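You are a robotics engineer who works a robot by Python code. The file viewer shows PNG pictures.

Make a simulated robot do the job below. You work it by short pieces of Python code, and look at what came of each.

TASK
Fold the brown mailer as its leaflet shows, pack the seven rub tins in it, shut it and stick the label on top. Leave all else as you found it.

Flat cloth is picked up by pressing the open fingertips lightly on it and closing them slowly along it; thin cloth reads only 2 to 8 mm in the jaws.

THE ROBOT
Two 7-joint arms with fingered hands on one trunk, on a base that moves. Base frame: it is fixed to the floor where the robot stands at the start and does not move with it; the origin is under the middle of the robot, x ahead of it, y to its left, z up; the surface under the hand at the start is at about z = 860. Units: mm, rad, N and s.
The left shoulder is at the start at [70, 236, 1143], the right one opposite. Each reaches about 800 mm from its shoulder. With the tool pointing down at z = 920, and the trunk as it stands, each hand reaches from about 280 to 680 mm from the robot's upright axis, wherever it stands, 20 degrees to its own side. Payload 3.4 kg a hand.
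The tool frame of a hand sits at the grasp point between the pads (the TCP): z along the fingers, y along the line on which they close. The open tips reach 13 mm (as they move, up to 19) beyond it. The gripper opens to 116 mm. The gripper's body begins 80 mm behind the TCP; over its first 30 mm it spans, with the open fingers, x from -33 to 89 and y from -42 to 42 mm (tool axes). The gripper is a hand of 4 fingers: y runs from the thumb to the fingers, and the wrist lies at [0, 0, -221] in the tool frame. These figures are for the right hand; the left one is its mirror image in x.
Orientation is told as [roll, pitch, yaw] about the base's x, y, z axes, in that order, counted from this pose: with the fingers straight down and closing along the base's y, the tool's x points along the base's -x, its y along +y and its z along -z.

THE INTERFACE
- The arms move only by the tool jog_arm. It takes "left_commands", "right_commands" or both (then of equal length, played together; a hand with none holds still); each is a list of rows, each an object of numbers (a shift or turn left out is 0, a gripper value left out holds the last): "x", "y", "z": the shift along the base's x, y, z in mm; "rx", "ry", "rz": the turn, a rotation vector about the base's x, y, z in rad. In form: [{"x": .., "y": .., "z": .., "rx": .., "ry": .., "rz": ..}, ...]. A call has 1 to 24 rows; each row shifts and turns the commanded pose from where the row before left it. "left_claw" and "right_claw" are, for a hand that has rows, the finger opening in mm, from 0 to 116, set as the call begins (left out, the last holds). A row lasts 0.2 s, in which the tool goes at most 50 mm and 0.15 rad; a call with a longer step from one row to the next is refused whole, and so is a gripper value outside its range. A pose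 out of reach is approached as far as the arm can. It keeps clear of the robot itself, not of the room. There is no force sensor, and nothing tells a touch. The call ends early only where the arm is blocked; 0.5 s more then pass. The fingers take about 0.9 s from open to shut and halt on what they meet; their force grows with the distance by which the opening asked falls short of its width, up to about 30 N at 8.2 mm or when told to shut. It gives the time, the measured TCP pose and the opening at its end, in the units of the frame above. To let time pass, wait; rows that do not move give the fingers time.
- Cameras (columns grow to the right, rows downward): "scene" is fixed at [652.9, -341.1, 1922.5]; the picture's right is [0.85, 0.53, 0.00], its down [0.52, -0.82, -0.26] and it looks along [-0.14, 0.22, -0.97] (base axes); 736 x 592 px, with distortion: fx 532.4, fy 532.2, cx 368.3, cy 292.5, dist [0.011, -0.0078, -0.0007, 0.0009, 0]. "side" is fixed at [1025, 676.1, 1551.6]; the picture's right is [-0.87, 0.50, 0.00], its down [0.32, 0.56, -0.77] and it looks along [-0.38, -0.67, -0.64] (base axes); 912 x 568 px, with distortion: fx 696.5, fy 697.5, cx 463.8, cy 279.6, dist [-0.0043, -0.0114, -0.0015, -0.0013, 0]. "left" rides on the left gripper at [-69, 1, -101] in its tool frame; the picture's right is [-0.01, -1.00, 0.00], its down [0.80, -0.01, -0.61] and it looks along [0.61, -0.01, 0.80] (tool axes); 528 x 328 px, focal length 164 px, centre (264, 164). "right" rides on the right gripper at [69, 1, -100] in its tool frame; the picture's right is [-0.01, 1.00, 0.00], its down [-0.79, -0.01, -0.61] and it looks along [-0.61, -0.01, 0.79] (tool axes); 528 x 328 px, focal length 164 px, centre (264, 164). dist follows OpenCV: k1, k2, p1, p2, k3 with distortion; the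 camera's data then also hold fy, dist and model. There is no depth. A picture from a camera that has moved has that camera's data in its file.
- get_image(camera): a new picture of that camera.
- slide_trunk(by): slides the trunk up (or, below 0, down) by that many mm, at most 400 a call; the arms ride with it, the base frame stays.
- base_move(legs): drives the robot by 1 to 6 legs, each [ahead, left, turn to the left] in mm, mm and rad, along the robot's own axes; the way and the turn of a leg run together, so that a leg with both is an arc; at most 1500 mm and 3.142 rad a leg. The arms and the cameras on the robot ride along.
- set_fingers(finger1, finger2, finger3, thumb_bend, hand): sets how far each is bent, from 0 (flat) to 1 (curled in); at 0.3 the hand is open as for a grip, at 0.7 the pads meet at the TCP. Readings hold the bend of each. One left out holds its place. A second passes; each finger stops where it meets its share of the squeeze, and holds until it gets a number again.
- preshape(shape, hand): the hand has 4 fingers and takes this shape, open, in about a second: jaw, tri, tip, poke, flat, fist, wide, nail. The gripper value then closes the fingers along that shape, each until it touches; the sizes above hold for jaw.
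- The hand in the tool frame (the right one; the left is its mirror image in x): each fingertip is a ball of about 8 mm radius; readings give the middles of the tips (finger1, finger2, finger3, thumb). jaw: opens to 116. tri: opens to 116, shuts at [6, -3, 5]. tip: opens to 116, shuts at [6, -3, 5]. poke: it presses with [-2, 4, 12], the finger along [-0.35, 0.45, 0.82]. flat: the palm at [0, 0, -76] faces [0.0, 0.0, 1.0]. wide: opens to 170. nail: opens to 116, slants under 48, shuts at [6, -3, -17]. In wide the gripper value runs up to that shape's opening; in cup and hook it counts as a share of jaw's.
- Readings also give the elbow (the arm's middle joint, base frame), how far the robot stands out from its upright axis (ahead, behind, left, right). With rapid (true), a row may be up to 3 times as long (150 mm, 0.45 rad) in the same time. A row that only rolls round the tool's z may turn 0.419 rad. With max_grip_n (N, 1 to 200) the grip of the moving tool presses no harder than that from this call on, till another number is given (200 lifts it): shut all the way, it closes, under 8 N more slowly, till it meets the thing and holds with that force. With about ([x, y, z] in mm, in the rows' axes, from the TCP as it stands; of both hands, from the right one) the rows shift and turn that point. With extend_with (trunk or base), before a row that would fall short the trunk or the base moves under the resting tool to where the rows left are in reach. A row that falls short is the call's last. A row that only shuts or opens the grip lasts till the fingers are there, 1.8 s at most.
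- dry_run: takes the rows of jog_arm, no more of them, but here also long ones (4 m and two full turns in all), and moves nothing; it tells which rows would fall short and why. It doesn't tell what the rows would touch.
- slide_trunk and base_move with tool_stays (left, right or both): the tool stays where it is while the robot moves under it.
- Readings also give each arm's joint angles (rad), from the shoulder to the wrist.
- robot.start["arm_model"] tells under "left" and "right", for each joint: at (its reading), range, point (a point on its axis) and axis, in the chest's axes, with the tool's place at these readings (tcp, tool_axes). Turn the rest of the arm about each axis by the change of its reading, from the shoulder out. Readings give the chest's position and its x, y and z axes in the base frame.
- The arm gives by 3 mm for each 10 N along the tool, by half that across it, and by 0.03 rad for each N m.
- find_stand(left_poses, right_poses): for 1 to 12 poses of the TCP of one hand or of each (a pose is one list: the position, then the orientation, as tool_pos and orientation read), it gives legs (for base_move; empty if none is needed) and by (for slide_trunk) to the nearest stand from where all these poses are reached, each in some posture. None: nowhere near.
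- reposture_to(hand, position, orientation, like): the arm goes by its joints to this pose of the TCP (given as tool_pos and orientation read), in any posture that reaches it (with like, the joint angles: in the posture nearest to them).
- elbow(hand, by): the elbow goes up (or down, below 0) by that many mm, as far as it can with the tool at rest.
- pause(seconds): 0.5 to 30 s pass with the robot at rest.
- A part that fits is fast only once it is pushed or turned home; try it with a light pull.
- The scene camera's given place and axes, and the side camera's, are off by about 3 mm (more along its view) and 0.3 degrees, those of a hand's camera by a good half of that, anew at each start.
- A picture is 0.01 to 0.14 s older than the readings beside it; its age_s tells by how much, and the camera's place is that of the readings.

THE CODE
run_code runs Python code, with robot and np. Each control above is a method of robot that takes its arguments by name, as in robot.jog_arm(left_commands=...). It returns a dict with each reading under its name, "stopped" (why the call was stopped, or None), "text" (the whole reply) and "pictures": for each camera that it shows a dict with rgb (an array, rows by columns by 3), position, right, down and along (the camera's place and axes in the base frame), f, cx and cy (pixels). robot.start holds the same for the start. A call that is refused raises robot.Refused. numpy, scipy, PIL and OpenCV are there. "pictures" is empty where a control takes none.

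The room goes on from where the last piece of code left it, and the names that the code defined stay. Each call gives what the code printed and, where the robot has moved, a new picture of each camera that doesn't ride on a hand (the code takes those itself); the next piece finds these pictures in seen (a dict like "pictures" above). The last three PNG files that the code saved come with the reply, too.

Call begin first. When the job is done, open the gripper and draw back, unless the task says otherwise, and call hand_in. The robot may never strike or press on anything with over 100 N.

Request:
begin()

```text
The code runs in /workdir/runs/start0.
t: 0.0
left_tool_pos: [454.4, -35.6, 1044.4]
left_orientation: [0.001, 0.002, 0.0]
left_opening: 116.1
left_shape: jaw
left_bend: [0.3, 0.3, 0.3, 0.3]
left_fingertips: [[-18.5, 65.9, 4.6], [18.7, 66.0, 4.8], [18.4, -65.7, 5.0], [-19.1, -66.5, 5.0]]
left_joint angles: [1.632, 0.089, -1.251, 1.37, -1.576, 1.901, -0.281]
left_elbow: [344.8, 234.6, 1169.2]
right_tool_pos: [314.8, -458.1, 981.1]
right_orientation: [-0.001, 0.002, 0.0]
right_opening: 116.0
right_shape: jaw
right_bend: [0.3, 0.3, 0.3, 0.3]
right_fingertips: [[19.0, 65.6, 4.9], [-18.9, 66.2, 4.7], [-18.7, -65.8, 5.0], [18.7, -65.6, 5.2]]
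right_joint angles: [0.34, 2.347, -0.599, 2.121, -0.972, 1.121, 1.611]
right_elbow: [31.3, -442.5, 1319.5]
trunk travel left (down, up): [-650.0, 290.0]
robot x, y, heading: [2.4, -0.1, 0.002]
stands out: [549.0, 263.0, 299.0, 532.0]
chest position: [2.6, -2.0, 1142.6]
chest axes: [[1.0, 0.0, -0.0022], [0.0, 1.0, 0.0016], [0.0022, -0.0016, 1.0]]
at 0 s; pictures: scene, side
```

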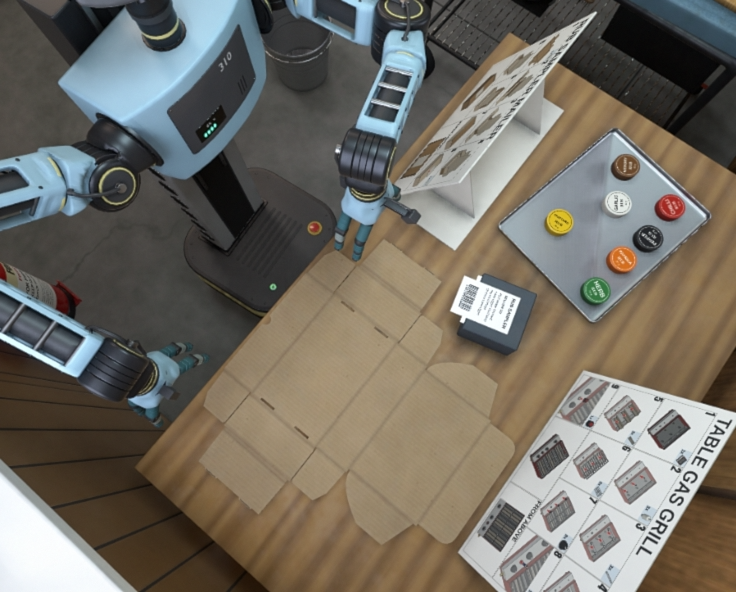

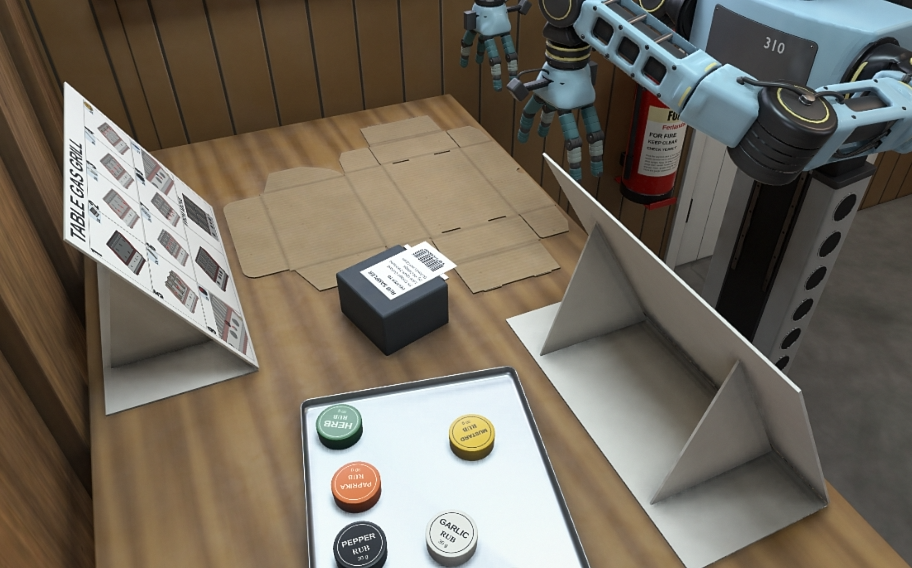

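```python
import numpy as np, cv2
from PIL import Image
print(robot.start.keys())
print(robot.start['arm_model'])
for k,v in robot.start['pictures'].items():
    print(k,{a:b for a,b in v.items() if a!='rgb'})
def save(img,name,scale=1):
    im=Image.fromarray(img)
    if scale!=1: im=im.resize((int(im.width*scale),int(im.height*scale)),Image.LANCZOS)
    im.save(name)
r=robot.get_image(camera='left'); print(r.keys()); 
L=r['pictures']['left']; print({a:b for a,b in L.items() if a!='rgb'})
save(L['rgb'],'l.png',2)
r=robot.get_image(camera='right'); R=r['pictures']['right']; save(R['rgb'],'r.png',2)
save(robot.start['pictures']['scene']['rgb'],'s.png',2)
```

```text
dict_keys(['stopped', 'text', 't', 'left_tool_pos', 'left_orientation', 'left_opening', 'left_shape', 'left_bend', 'left_fingertips', 'left_joint angles', 'left_elbow', 'right_tool_pos', 'right_orientation', 'right_opening', 'right_shape', 'right_bend', 'right_fingertips', 'right_joint angles', 'right_elbow', 'trunk travel left (down, up)', 'robot x, y, heading', 'stands out', 'chest position', 'chest axes', 'pictures', 'arm_model'])
{'left': {'at': [1.63136, 0.08901, -1.25088, 1.36956, -1.57673, 1.90066, -0.28117], 'range': [[-1.15192, 2.96706], [-0.40143, 2.56563], [-2.56563, 2.56563], [0.03491, 2.51327], [-2.86234, 2.86234], [-2.00713, 2.00713], [-3.00197, 3.00197]], 'point': [[67.5, 171.0, 0.0], [67.5, 237.9, -0.1], [149.1, 245.2, 5.0], [341.3, 235.2, 26.1], [394.3, 154.9, 57.7], [448.3, -32.5, 125.2], [448.5, -32.7, 70.2]], 'axis': [[0.0, -1.0, 0.0016], [-0.0627, 0.0016, 0.998], [-0.9941, -0.089, -0.0623], [0.0874, -0.3148, -0.9451], [-0.2618, 0.9081, -0.3267], [0.9606, 0.2779, 0.0025], [-0.0032, 0.0021, 1.0]], 'slides': [False, False, False, False, False, False, False], 'tcp': [449.0, -33.0, -96.3], 'tool_axes':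 [[-1.0, -0.0003, -0.0032], [-0.0003, 1.0, -0.0021], [0.0032, -0.0021, -1.0]]}, 'right': {'at': [0.34016, 2.34764, -0.59952, 2.12092, -0.97145, 1.12102, 1.61129], 'range': [[-1.15192, 2.96706], [-0.40143, 2.56563], [-2.56563, 2.56563], [0.03491, 2.51327], [-2.86234, 2.86234], [-2.00713, 2.00713], [-3.00197, 3.00197]], 'point': [[67.5, -167.4, 0.5], [67.5, -234.3, 0.6], [48.2, -292.7, 54.9], [29.3, -440.4, 178.6], [124.8, -460.3, 151.3], [310.8, -453.1, 62.1], [310.9, -453.2, 7.1]], 'axis': [[0.0, -1.0, 0.0016], [-0.942, -0.0005, -0.3357], [-0.2353, -0.7121, 0.6615], [0.3338, 0.58, 0.7431], [0.9011, 0.035, -0.4321], [-0.0402, 0.9992, -0.0027], [0.003, -0.0026, -1.0]], 'slides': [False, False, False, False, False, False, False], 'tcp': [311.4, -453.6, -159.3], 'tool_axes': [[-1.0, 0.0003, -0.003], [0.0003, 1.0, -0.0026], [0.003, -0.0026, -1.0]]}}
scene {'position': array([ 652.9, -341.1, 1922.5]), 'right': array([0.8462, 0.5329, 0.    ]), 'down': array([ 0.515 , -0.8178, -0.2571]), 'along': array([-0.137 ,  0.2175, -0.9664]), 'f': 532.4, 'cx': 368.3, 'cy': 292.5, 'fy': 532.2, 'dist': array([ 0.011 , -0.0078, -0.0007,  0.0009,  0.    ]), 'model': 'radial', 'age_s': 0.115}
right {'position': array([ 246.3, -455.7, 1082.1]), 'right': array([8.e-03, 1.e+00, 8.e-04]), 'down': array([ 0.7957, -0.0068,  0.6056]), 'along': array([ 0.6056, -0.0042, -0.7958]), 'f': 163.7, 'cx': 264.0, 'cy': 164.0, 'age_s': 0.045}
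left {'position': array([ 521.8,  -36.2, 1144.7]), 'right': array([ 9.8e-03, -1.0e+00, -2.0e-04]), 'down': array([-0.7942, -0.0078,  0.6076]), 'along': array([-0.6076, -0.0058, -0.7942]), 'f': 163.7, 'cx': 264.0, 'cy': 164.0, 'age_s': 0.033}
side {'position': array([1025. ,  676.1, 1551.6]), 'right': array([-0.8673,  0.4978,  0.    ]), 'down': array([ 0.3193,  0.5562, -0.7673]), 'along': array([-0.382 , -0.6654, -0.6413]), 'f': 696.5, 'cx': 463.8, 'cy': 279.6, 'fy': 697.5, 'dist': array([-0.0043, -0.0114, -0.0015, -0.0013,  0.    ]), 'model': 'radial', 'age_s': 0.09}
dict_keys(['stopped', 'text', 'taken', 'pictures'])
{'position': array([ 521.8,  -36.2, 1144.7]), 'right': array([ 9.8e-03, -1.0e+00, -2.0e-04]), 'down': array([-0.7942, -0.0078,  0.6076]), 'along': array([-0.6076, -0.0058, -0.7942]), 'f': 163.7, 'cx': 264.0, 'cy': 164.0, 'age_s': 0.033}
at 0 s; pictures: l.png, r.png, s.png
```

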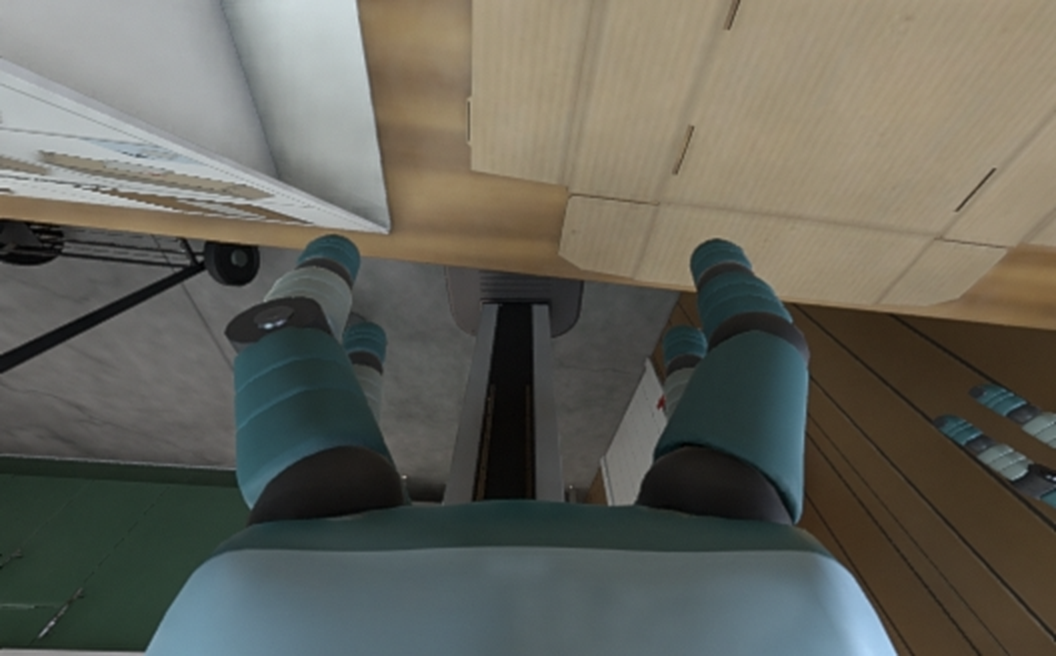

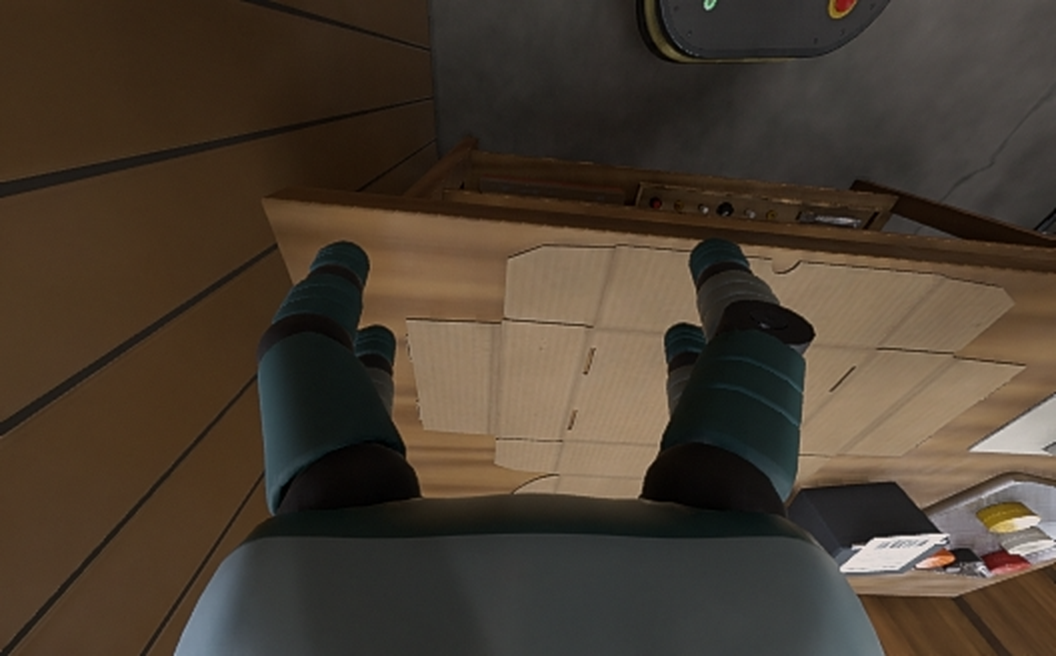

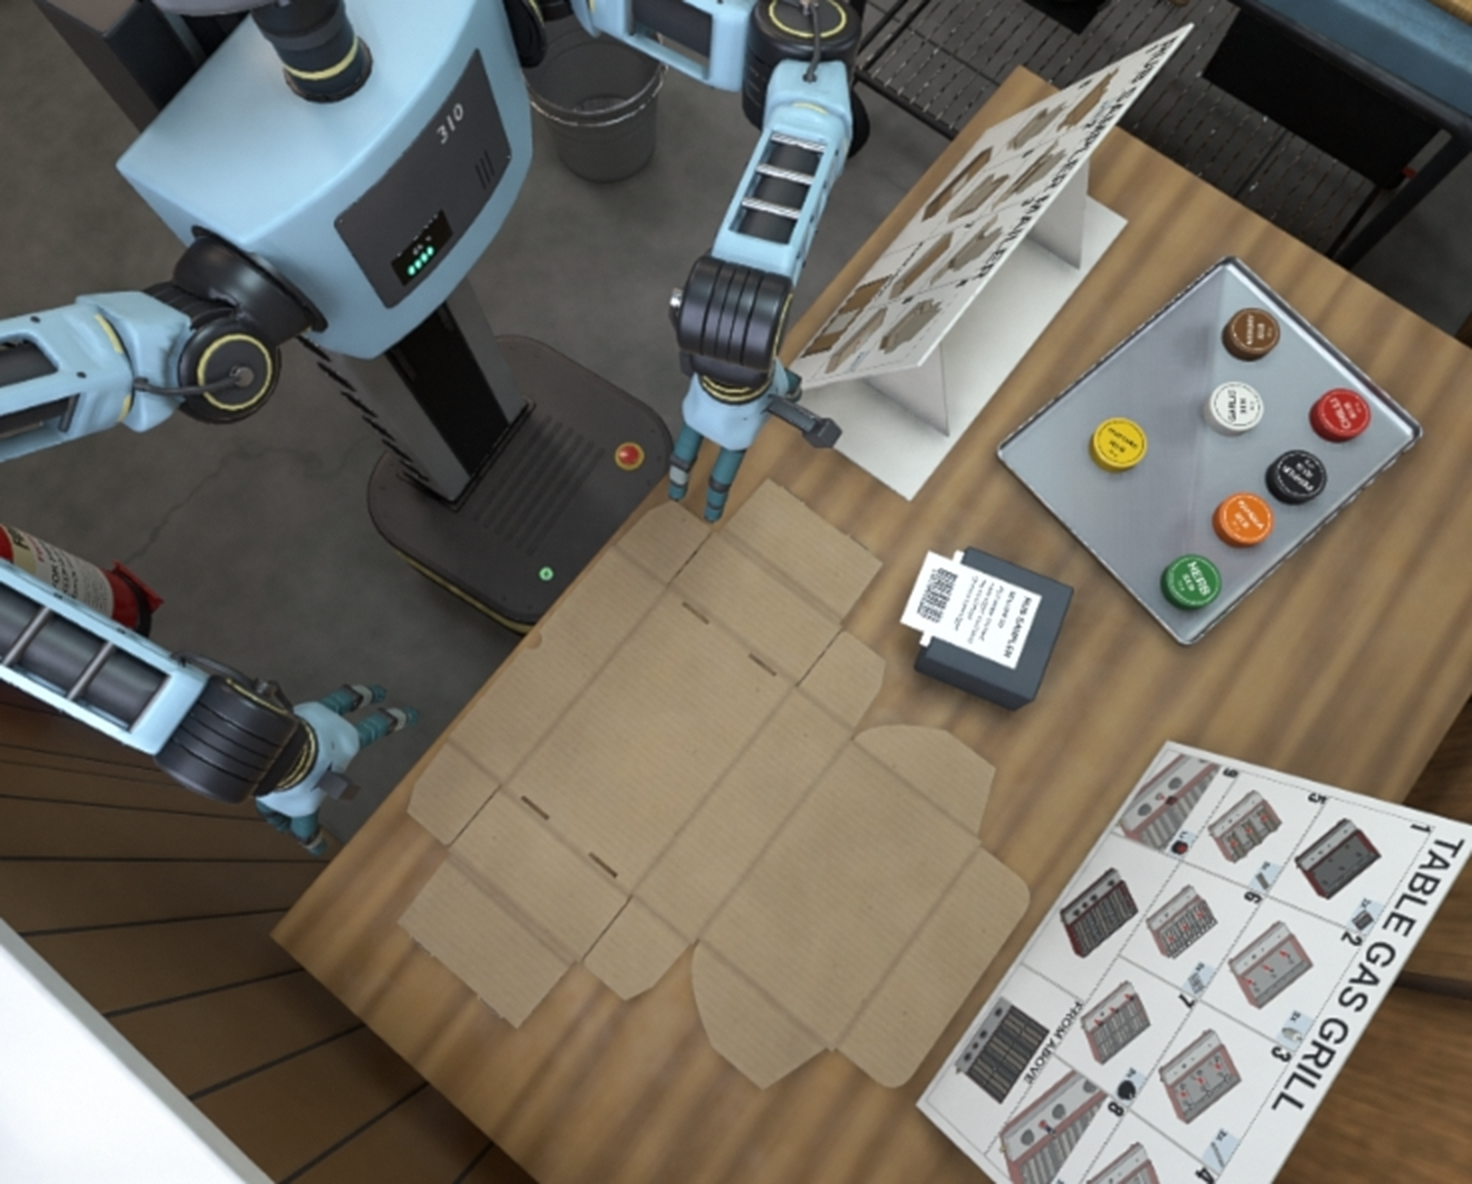

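```python
from scipy.spatial.transform import Rotation as Rot
from PIL import ImageDraw
def proj(cam,P):
    P=np.asarray(P,float); d=P-cam['position']
    X=d@cam['right'];Y=d@cam['down'];Z=d@cam['along']
    x=X/Z;y=Y/Z
    if 'dist' in cam:
        k1,k2,p1,p2,k3=cam['dist'];r2=x*x+y*y
        s=1+k1*r2+k2*r2*r2+k3*r2**3
        x,y=x*s+2*p1*x*y+p2*(r2+2*x*x), y*s+p1*(r2+2*y*y)+2*p2*x*y
    u=cam['f']*x+cam['cx'];v=cam.get('fy',cam['f'])*y+cam['cy']
    u=np.where(Z>1,u,-1e4); v=np.where(Z>1,v,-1e4)
    return np.stack([u,v],-1)
def ray(cam,uv):
    K=np.array([[cam['f'],0,cam['cx']],[0,cam.get('fy',cam['f']),cam['cy']],[0,0,1]])
    p=cv2.undistortPoints(np.array([[uv]],float),K,np.array(cam.get('dist',np.zeros(5)),float))[0,0]
    d=cam['right']*p[0]+cam['down']*p[1]+cam['along']
    return d/np.linalg.norm(d)
def unproj(cam,uv,z=860):
    d=ray(cam,uv); t=(z-cam['position'][2])/d[2]; return cam['position']+t*d
def triang(pairs):
    A=np.zeros((3,3));b=np.zeros(3)
    for cam,uv in pairs:
        d=ray(cam,uv);M=np.eye(3)-np.outer(d,d);A+=M;b+=M@cam['position']
    p=np.linalg.solve(A,b)
    return p,[float(np.linalg.norm(proj(c,p)-uv)) for c,uv in pairs]
def ortho(cam,x0,x1,y0,y1,z=860,s=2,grid=50):
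    # picture: up=+x, left=+y
    xs=x1-(np.arange(int((x1-x0)*s))+.5)/s; ys=y1-(np.arange(int((y1-y0)*s))+.5)/s
    X,Y=np.meshgrid(xs,ys,indexing='ij')
    uv=proj(cam,np.stack([X,Y,np.full_like(X,z)],-1)).astype(np.float32)
    im=cv2.remap(cam['rgb'],uv[...,0],uv[...,1],cv2.INTER_CUBIC)
    if grid:
        im=np.ascontiguousarray(im)
        for x in range(int(np.ceil(x0/grid)*grid),int(x1)+1,grid):
            r=int((x1-x)*s); cv2.putText(im,str(x),(2,r-2),0,.4,(255,255,0),1)
            for y in range(int(np.ceil(y0/grid)*grid),int(y1)+1,grid):
                c=int((y1-y)*s); cv2.drawMarker(im,(c,r),(0,255,255),cv2.MARKER_CROSS,7,1)
        for y in range(int(np.ceil(y0/grid)*grid),int(y1)+1,grid):
            c=int((y1-y)*s); cv2.putText(im,str(y),(c+2,12),0,.4,(255,255,0),1)
    return im
S0=robot.start['pictures']['scene'];D0=robot.start['pictures']['side']
save(ortho(S0,300,1000,-600,150,s=2),'o1.png')
save(ortho(D0,300,1000,-600,150,s=2),'o2.png')
save(ortho(S0,250,1150,-650,750,s=1,grid=100),'o3.png')
```

```text
at 0 s; pictures: o1.png, o2.png, o3.png
```

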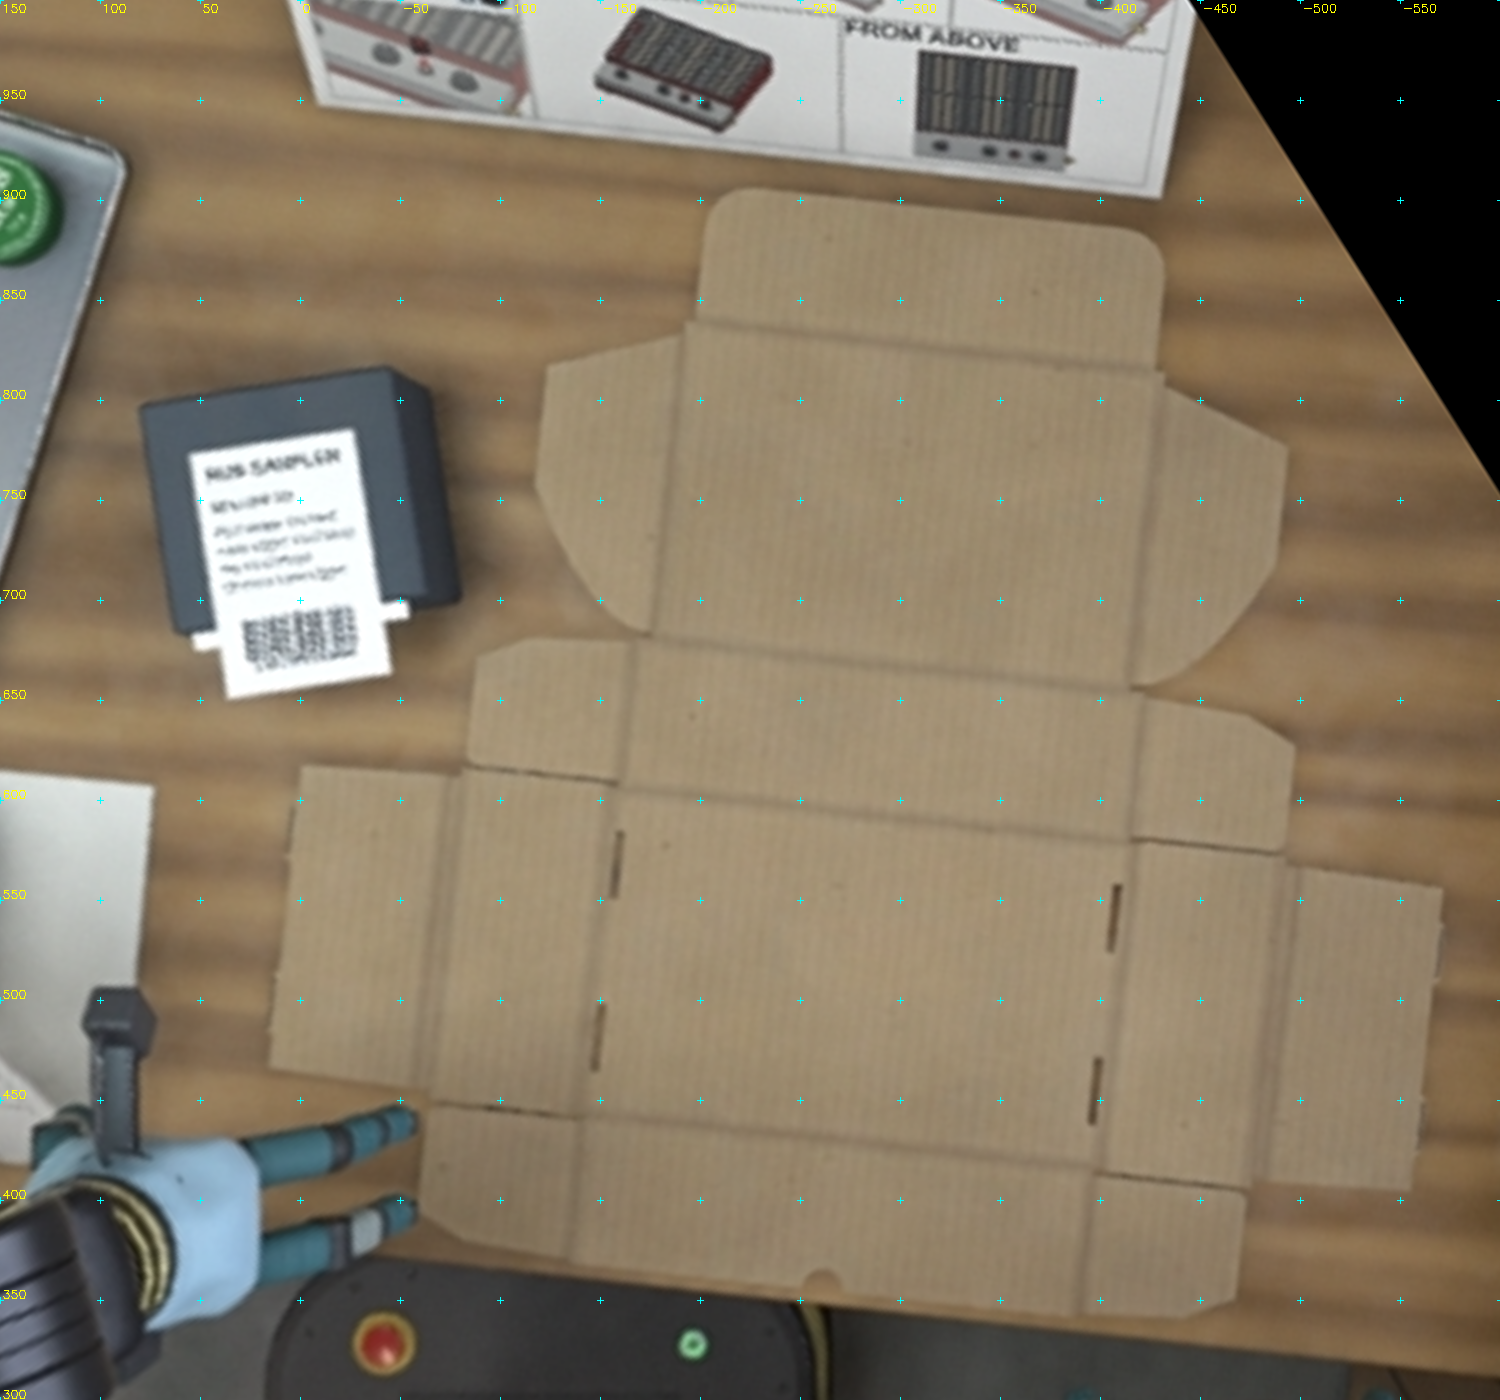

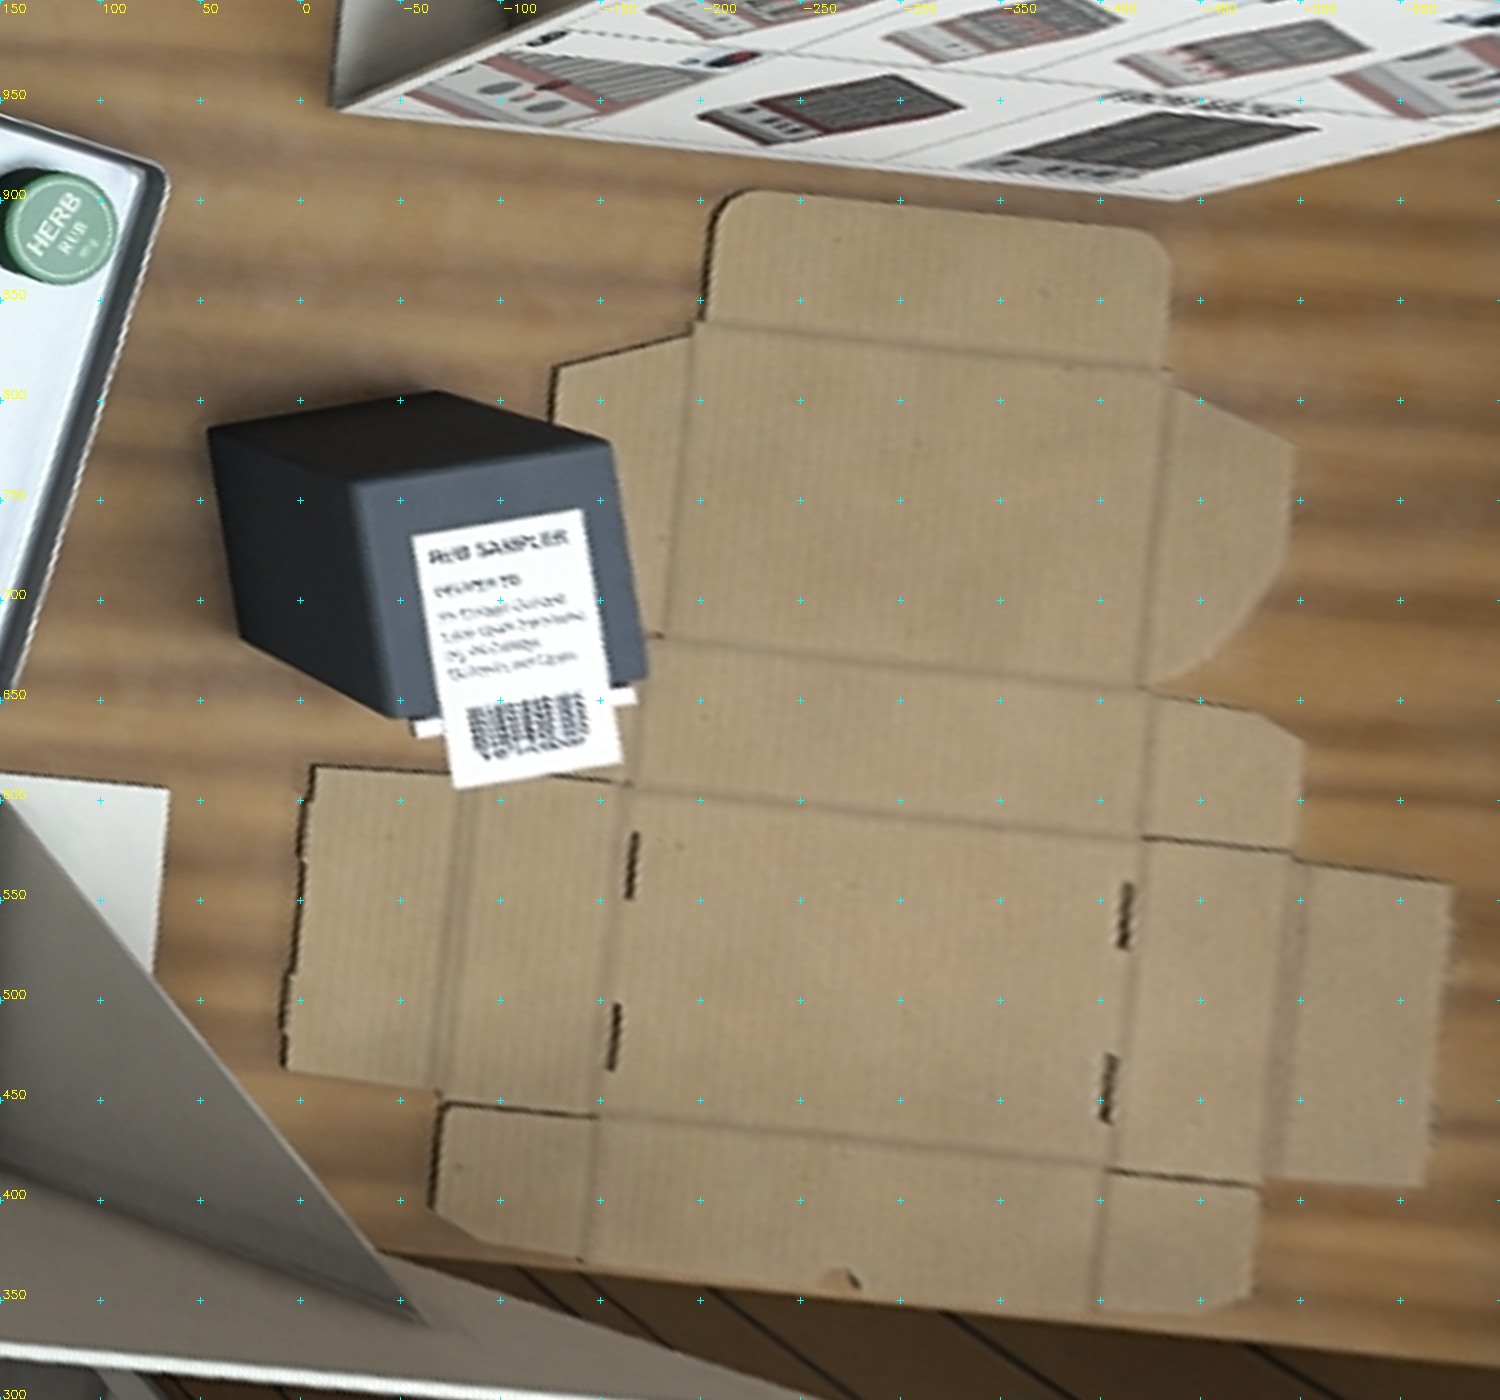

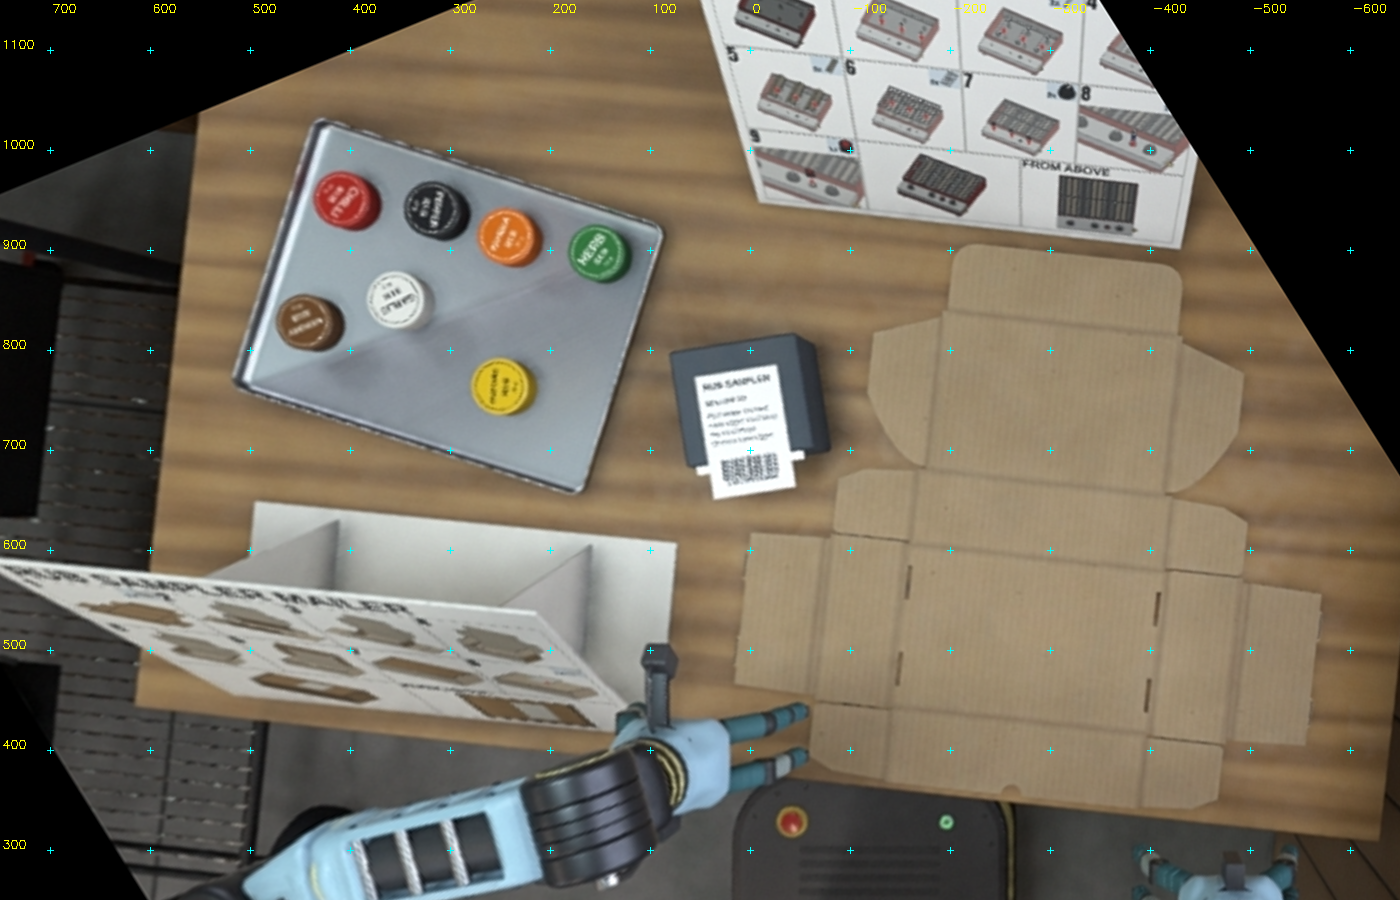

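```python
print(triang([(S0,(461,182)),(D0,(543,153))]))
print(triang([(S0,(596,12)),(D0,(801,392))]))
print(triang([(S0,(455,249)),(D0,(507,320))]))
print(triang([(S0,(136,468)),(D0,(449,95))]))
print('label',triang([(S0,(450,311)),(D0,(429,241))]),triang([(S0,(465,276)),(D0,(456,265))]))
print('herb',triang([(S0,(596,290)),(D0,(339,423))]),'must',triang([(S0,(559,221)),(D0,(472,433))]))
R0=np.diag([-1.,1,-1])
def RofO(o): return Rot.from_euler('xyz',o).as_matrix()@R0
def OofR(R): return Rot.from_matrix(R@R0.T).as_euler('xyz')
ST=dict(robot.start)
def upd(r):
    for k,v in r.items():
        if k not in('pictures',): ST[k]=v
    if r.get('stopped'): print('STOPPED:',r['stopped'])
    return r
def pose(h): return np.array(ST[h+'_tool_pos'],float),RofO(ST[h+'_orientation'])
AM=robot.start['arm_model']
def chest(): return np.array(ST['chest position']),np.array(ST['chest axes']).T
def fk(h,q,ch=None):
    m=AM[h];T=np.eye(4);pts=[];axs=[]
    for i in range(7):
        p=np.array(m['point'][i]);a=np.array(m['axis'][i]);a=a/np.linalg.norm(a)
        pts.append(T[:3,:3]@p+T[:3,3]);axs.append(T[:3,:3]@a)
        Ri=Rot.from_rotvec(a*(q[i]-m['at'][i])).as_matrix();Ti=np.eye(4);Ti[:3,:3]=Ri;Ti[:3,3]=p-Ri@p
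        T=T@Ti
    cp,cR=ch if ch is not None else chest()
    P=cR@(T[:3,:3]@np.array(m['tcp'])+T[:3,3])+cp
    R=cR@T[:3,:3]@np.array(m['tool_axes']).T
    return P,R,np.array(pts)@cR.T+cp,np.array(axs)@cR.T
for h in('left','right'): print(fk(h,ST[h+'_joint angles'])[:3])
```

```text
(array([ 569.17646116,   76.31766293, 1127.26934965]), [0.32809602305286373, 0.5094506026920574])
(array([ 608.3297676 ,  491.97267538, 1128.09254211]), [0.34639772208796094, 0.8870412473041002])
(array([606.99668744,  73.51773217, 865.37814026]), [0.1981376773111954, 0.3305577664117429])
(array([ 312.69302446, -630.01445416,  855.81124358]), [0.5809052970615372, 0.52717130326113])
label (array([661.20843495, -66.05529426, 935.78935165]), [1.4235761375293543, 1.7859228939398202]) (array([653.59913564,   7.27432634, 938.97280031]), [0.04929802671406546, 0.10383640117072046])
herb (array([890.91500791, 141.4293984 , 884.17480687]), [0.13926191022473489, 0.2143705709736442]) must (array([760.18768032, 234.61650444, 885.43722137]), [0.05806573993984963, 0.13639242314245525])
(array([ 451.18627865,  -34.84539573, 1045.47136598]), array([[-1.00000706e+00,  1.80995534e-04,  1.00916686e-03],
       [ 1.91027036e-04,  1.00000349e+00, -2.07847471e-04],
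       [-1.00983495e-03, -2.06700819e-04, -1.00001049e+00]]), array([[  70.1       ,  169.        , 1142.7251    ],
       [  70.09977549,  235.90016   , 1142.73214001],
       [ 151.70789498,  243.1911824 , 1147.71653472],
       [ 343.94124735,  233.15441619, 1168.49747437],
       [ 396.95304055,  152.77669607, 1199.88042061],
       [ 450.97157948,  -34.76450773, 1266.97373714],
       [ 451.05102826,  -34.860455  , 1211.97294744]]))
(array([ 313.79938306, -455.21553465,  981.82177537]), array([[-1.00000611e+00, -8.50711660e-04,  1.00535679e-03],
       [-8.40381970e-04,  1.00000386e+00, -9.84895680e-04],
       [-1.00374371e-03, -9.86645536e-04, -1.00001059e+00]]), array([[  70.1011    , -169.4008    , 1142.68366   ],
       [  70.10131887, -236.30096   , 1142.67662   ],
       [  50.94194392, -294.82465356, 1196.89340749],
       [  32.37043629, -442.79242311, 1320.32346619],
       [ 127.82712993, -462.57589288, 1292.78716336],
       [ 313.64107124, -455.07306404, 1203.22386971],
       [ 313.63132908, -455.08428891, 1148.2234864 ]]))
at 0 s; pictures: none, as the robot has not moved
```

```python
CMD={h:pose(h) for h in('left','right')}
def sync(h=None):
    for k in([h] if h else['left','right']): CMD[k]=pose(k)
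def seg(p0,R0_,p1,R1,n):
    rv=Rot.from_matrix(R1@R0_.T).as_rotvec();d=np.asarray(p1,float)-p0
    return [dict(x=float(d[0]/n),y=float(d[1]/n),z=float(d[2]/n),rx=float(rv[0]/n),ry=float(rv[1]/n),rz=float(rv[2]/n)) for _ in range(n)]
def nrows(p0,R0_,p1,R1,step,rstep):
    return max(1,int(np.ceil(max(np.linalg.norm(np.asarray(p1)-p0)/step,Rot.from_matrix(R1@R0_.T).magnitude()/rstep)-1e-9)))
def plan(L=None,R=None,step=30,rstep=.12):
    # L,R: lists of (p,R) waypoints, equal length if both; None entries keep
    W={'left':L,'right':R};hs=[h for h in W if W[h] is not None]
    cur={h:CMD[h] for h in hs};rows={h:[] for h in hs}
    N=max(len(W[h]) for h in hs)
    for i in range(N):
        tg={}
        for h in hs:
            w=W[h][min(i,len(W[h])-1)]
            tg[h]=(cur[h][0] if w[0] is None else np.array(w[0],float),cur[h][1] if w[1] is None else w[1])
        n=max(nrows(*cur[h],*tg[h],step,rstep) for h in hs)
        for h in hs: rows[h]+=seg(*cur[h],*tg[h],n);cur[h]=tg[h]
    return rows,cur
def rep(hs=('left','right')):
    for h in hs:
        p,R=pose(h);e=p-CMD[h][0];er=Rot.from_matrix(R@CMD[h][1].T).as_rotvec()
        print(h,'p',np.round(p,1),'o',ST[h+'_orientation'],'err',np.round(e,1),np.round(er,3),'open',ST[h+'_opening'],'q',np.round(ST[h+'_joint angles'],2),'elb',np.round(ST[h+'_elbow']))
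def go(L=None,R=None,step=30,rstep=.12,lc=None,rc=None,quiet=False,**kw):
    if isinstance(L,tuple):L=[L]
    if isinstance(R,tuple):R=[R]
    rows,cur=plan(L,R,step,rstep);hs=list(rows);n=len(rows[hs[0]])
    for i in range(0,n,24):
        a={h+'_commands':rows[h][i:i+24] for h in hs}
        if i==0:
            if lc is not None:a['left_claw']=lc
            if rc is not None:a['right_claw']=rc
        r=upd(robot.jog_arm(**a,**kw))
        if r.get('stopped'):
            print(r['text'][:600])
            for h in hs: sync(h)
            rep(hs);return False
    for h in hs:CMD[h]=cur[h]
    if not quiet:rep(hs)
    return True
def dry(L=None,R=None,step=400,rstep=.8):
    if isinstance(L,tuple):L=[L]
    if isinstance(R,tuple):R=[R]
    rows,cur=plan(L,R,step,rstep)
    r=robot.dry_run(**{h+'_commands':rows[h] for h in rows});print(r['text']);return r
def cam(c):
    return robot.get_image(camera=c)['pictures'][c]
def O(r=0,p=0,y=0): return RofO(np.radians([r,p,y]))
def Rzy(z,y):
    z=np.array(z,float);z/=np.linalg.norm(z);y=np.array(y,float);y-=z*(y@z);y/=np.linalg.norm(y)
    return np.stack([np.cross(y,z),y,z],1)
dry(L=[((400,-36,1200),None),((330,100,1200),O(0,0,85)),((340,290,1180),O(0,0,170)),((380,290,1100),Rzy((.5,0,-.87),(0,-1,0)))])
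dry(L=[((400,-36,1200),None),((330,100,1200),O(0,0,-85)),((340,290,1180),O(0,0,-170)),((380,290,1100),Rzy((.5,0,-.87),(0,-1,0)))])
R_=robot.start['pictures']['right']
for uv in[(216,20),(217,70)]: print(unproj(R_,uv,0))
```

```text
every row is in reach
left fingertips at the last pose, as now bent (base frame): [[364.0, 224.0, 1087.0], [397.0, 224.0, 1106.0], [397.0, 356.0, 1106.0], [364.0, 356.0, 1087.0]]
left hand would fall short: row 5, 6 (row 5: joint 6, 7 at its end (1 is at the shoulder); short by 60.0 mm and 0.454 rad; another posture of the arm reaches the last pose; with extend_with the robot looks for a place from which the rows are in reach)
left fingertips at the last pose, as now bent (base frame): [[364.0, 224.0, 1087.0], [397.0, 224.0, 1106.0], [397.0, 356.0, 1106.0], [364.0, 356.0, 1087.0]]
[ 167.55882163 -693.03838277    0.        ]
[ 384.80101595 -727.60755857    0.        ]
at 0 s; pictures: scene, side
```

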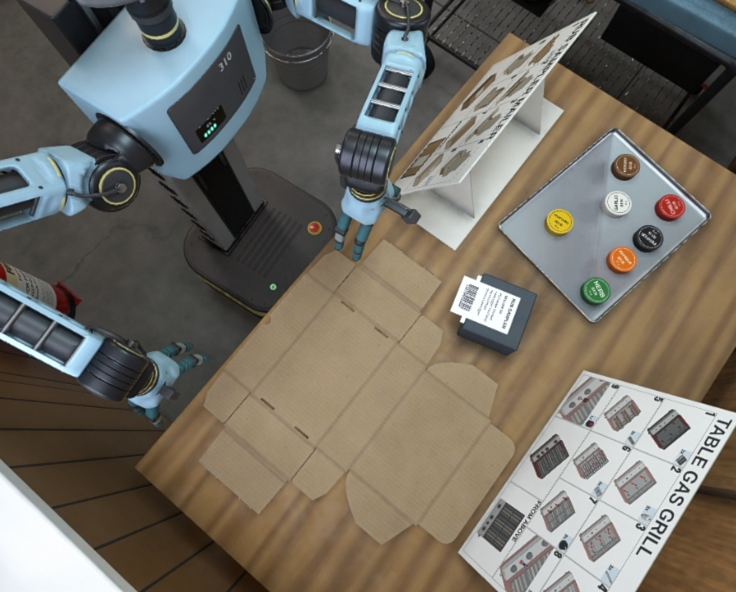

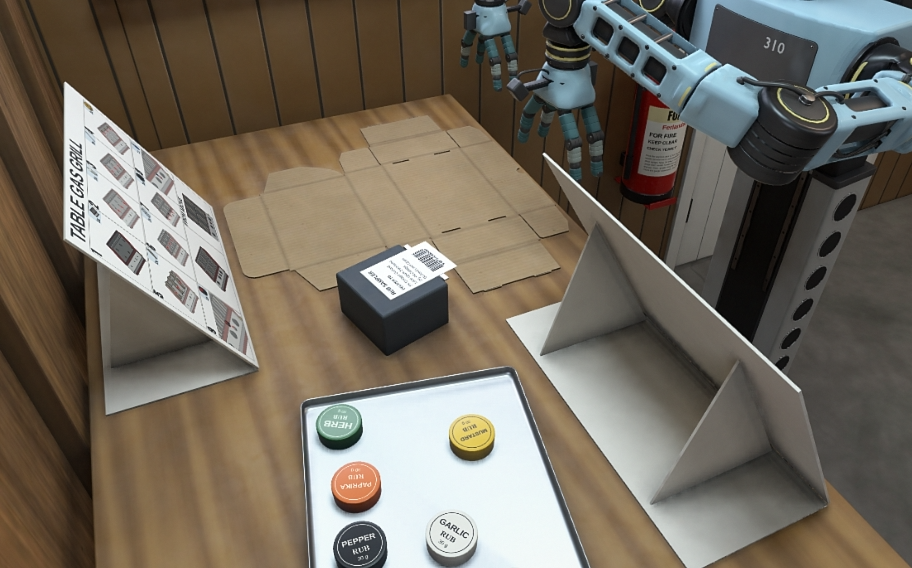

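```python
go(L=[((400,-36,1200),None),((330,100,1200),O(0,0,85)),((340,290,1180),O(0,0,170)),((380,290,1100),Rzy((.5,0,-.87),(0,-1,0)))],step=40,rstep=.14)
upd(robot.preshape(shape='wide',hand='left'))
c=cam('left');save(c['rgb'],'l.png',3);print(c['position'])
```

```text
left p [ 379.   292.3 1101.3] o [0.006, 0.518, -3.135] err [-1.   2.3  1.3] [-0.005  0.004  0.004] open 116.1 q [ 2.66  1.55 -2.01  2.44 -1.46  1.65  2.47] elb [  95.  507. 1166.]
[ 268.8  290.1 1152.7]
at 9 s; pictures: scene, side, l.png
```

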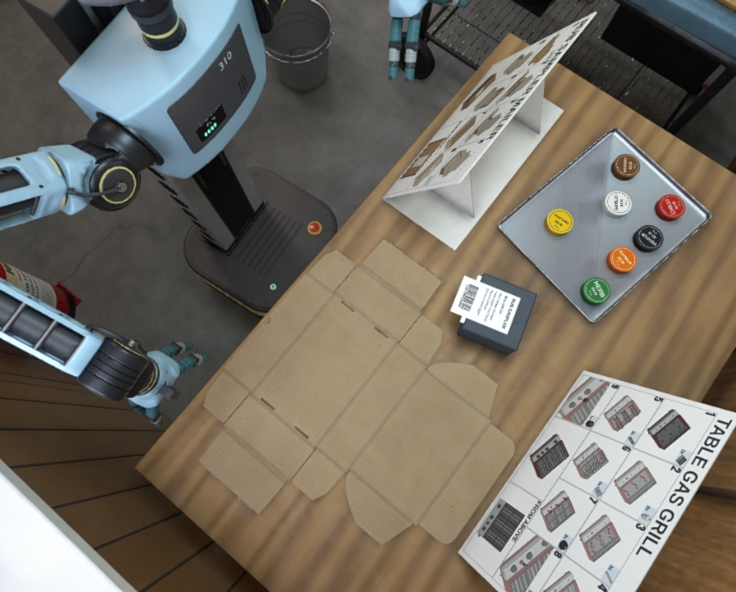

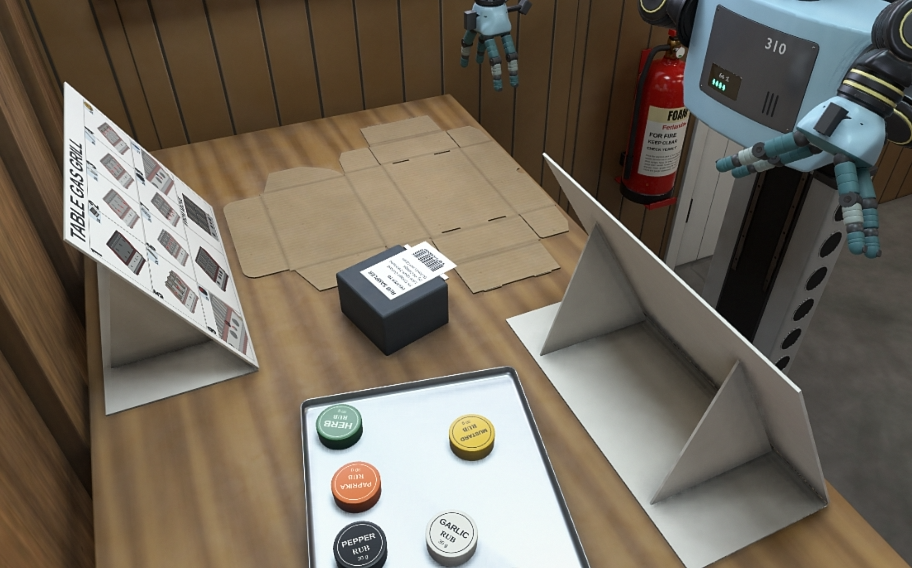

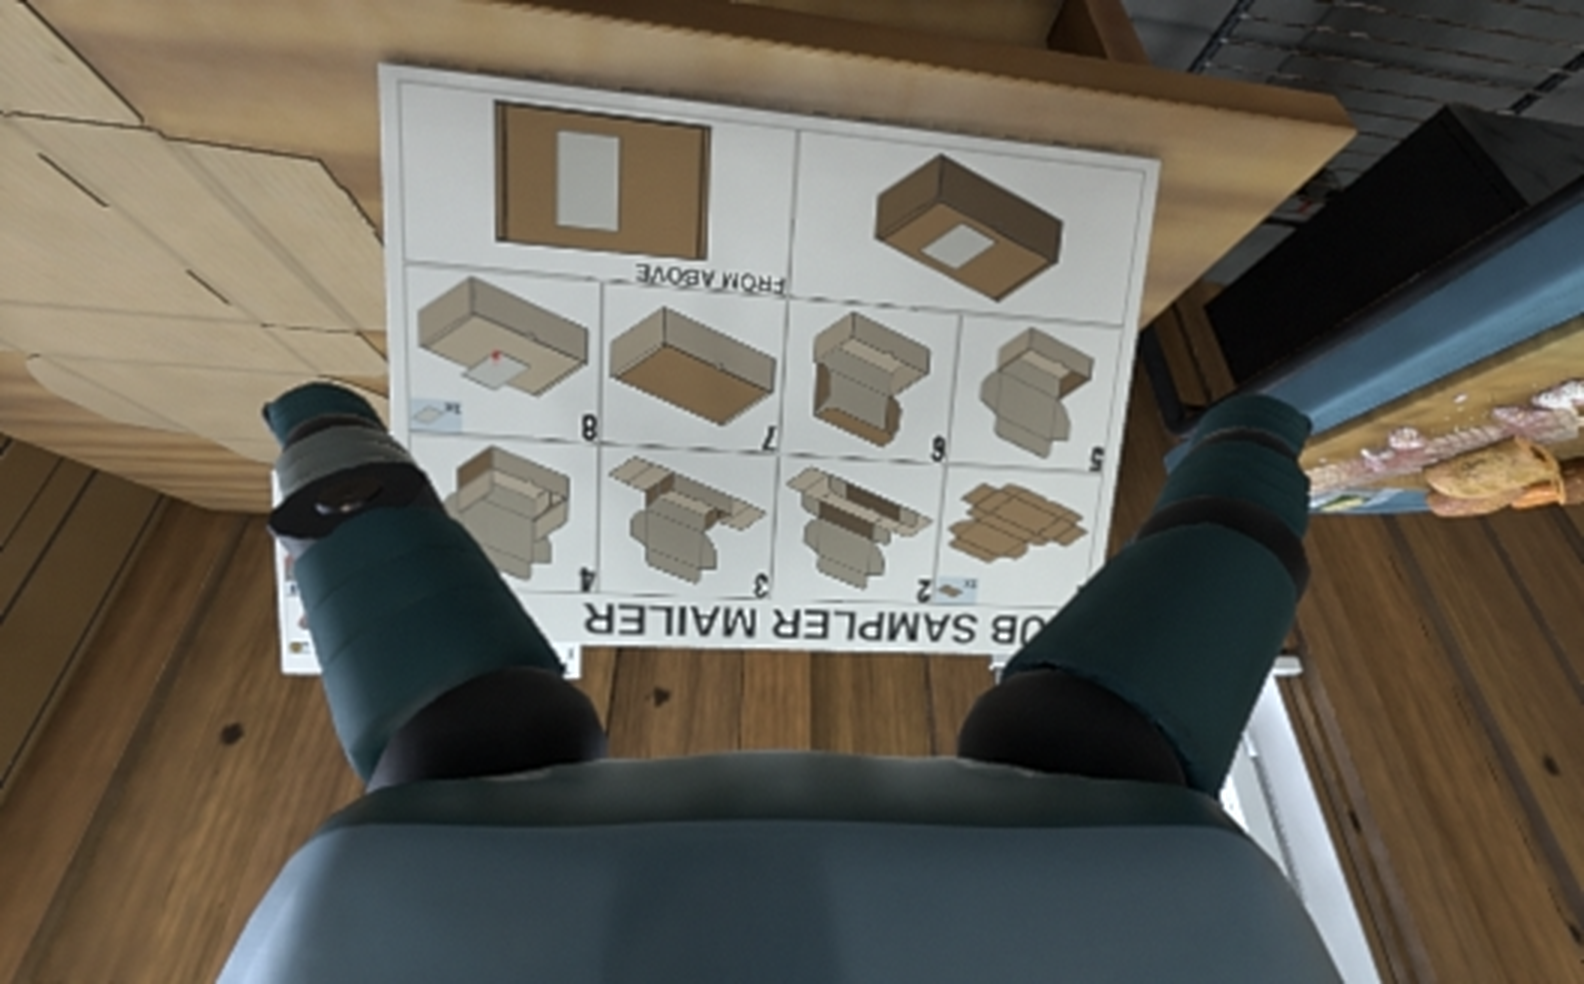

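```python
A_=np.array([569.2,76.3,1127.3]);B_=np.array([608.3,492,1128.1])
eu=(A_-B_)/np.linalg.norm(A_-B_)
C_,_=triang([(S0,(383,199)),(c,(379/3,64/3))]);print(C_)
ev=C_-A_;ev-=eu*(ev@eu);Hh=np.linalg.norm(ev);ev/=Hh;nn=np.cross(ev,eu);print(Hh,nn)
def leaf(c,u0,u1,v0,v1,s=5):
    U,V=np.meshgrid(np.arange(u0,u1,1/s),np.arange(v0,v1,1/s))
    P=B_+U[...,None]*eu+V[...,None]*ev
    uv=proj(c,P).astype(np.float32)
    return cv2.remap(c['rgb'],uv[...,0],uv[...,1],cv2.INTER_CUBIC)
Rl=Rzy((.5,0,-.87),(0,-1,0))
go(L=((490,385,1060),Rl));c1=cam('left')
go(L=((472,185,1060),Rl));c2=cam('left')
save(leaf(c1,0,230,0,230,6),'a.png');save(leaf(c2,190,420,0,230,6),'b.png')
```

```text
[415.15104519  87.50286035 865.7389037 ]
303.7376384555806 [-0.85742648  0.0796696   0.50840199]
left p [ 486.3  388.  1060.8] o [0.001, 0.52, -3.14] err [-3.7  3.   0.8] [-0.001  0.002  0.001] open 170.1 q [ 2.44  1.51 -2.11  2.02 -1.63  1.39  2.08] elb [ 109.  508. 1165.]
left p [ 468.2  187.1 1059.1] o [-0.003, 0.521, -3.14] err [-3.8  2.1 -0.9] [0.003 0.001 0.003] open 170.1 q [ 2.38  0.98 -2.05  2.22 -1.59  1.29  2.78] elb [ 200.  450. 1259.]
at 13 s; pictures: scene, side, a.png, b.png
```

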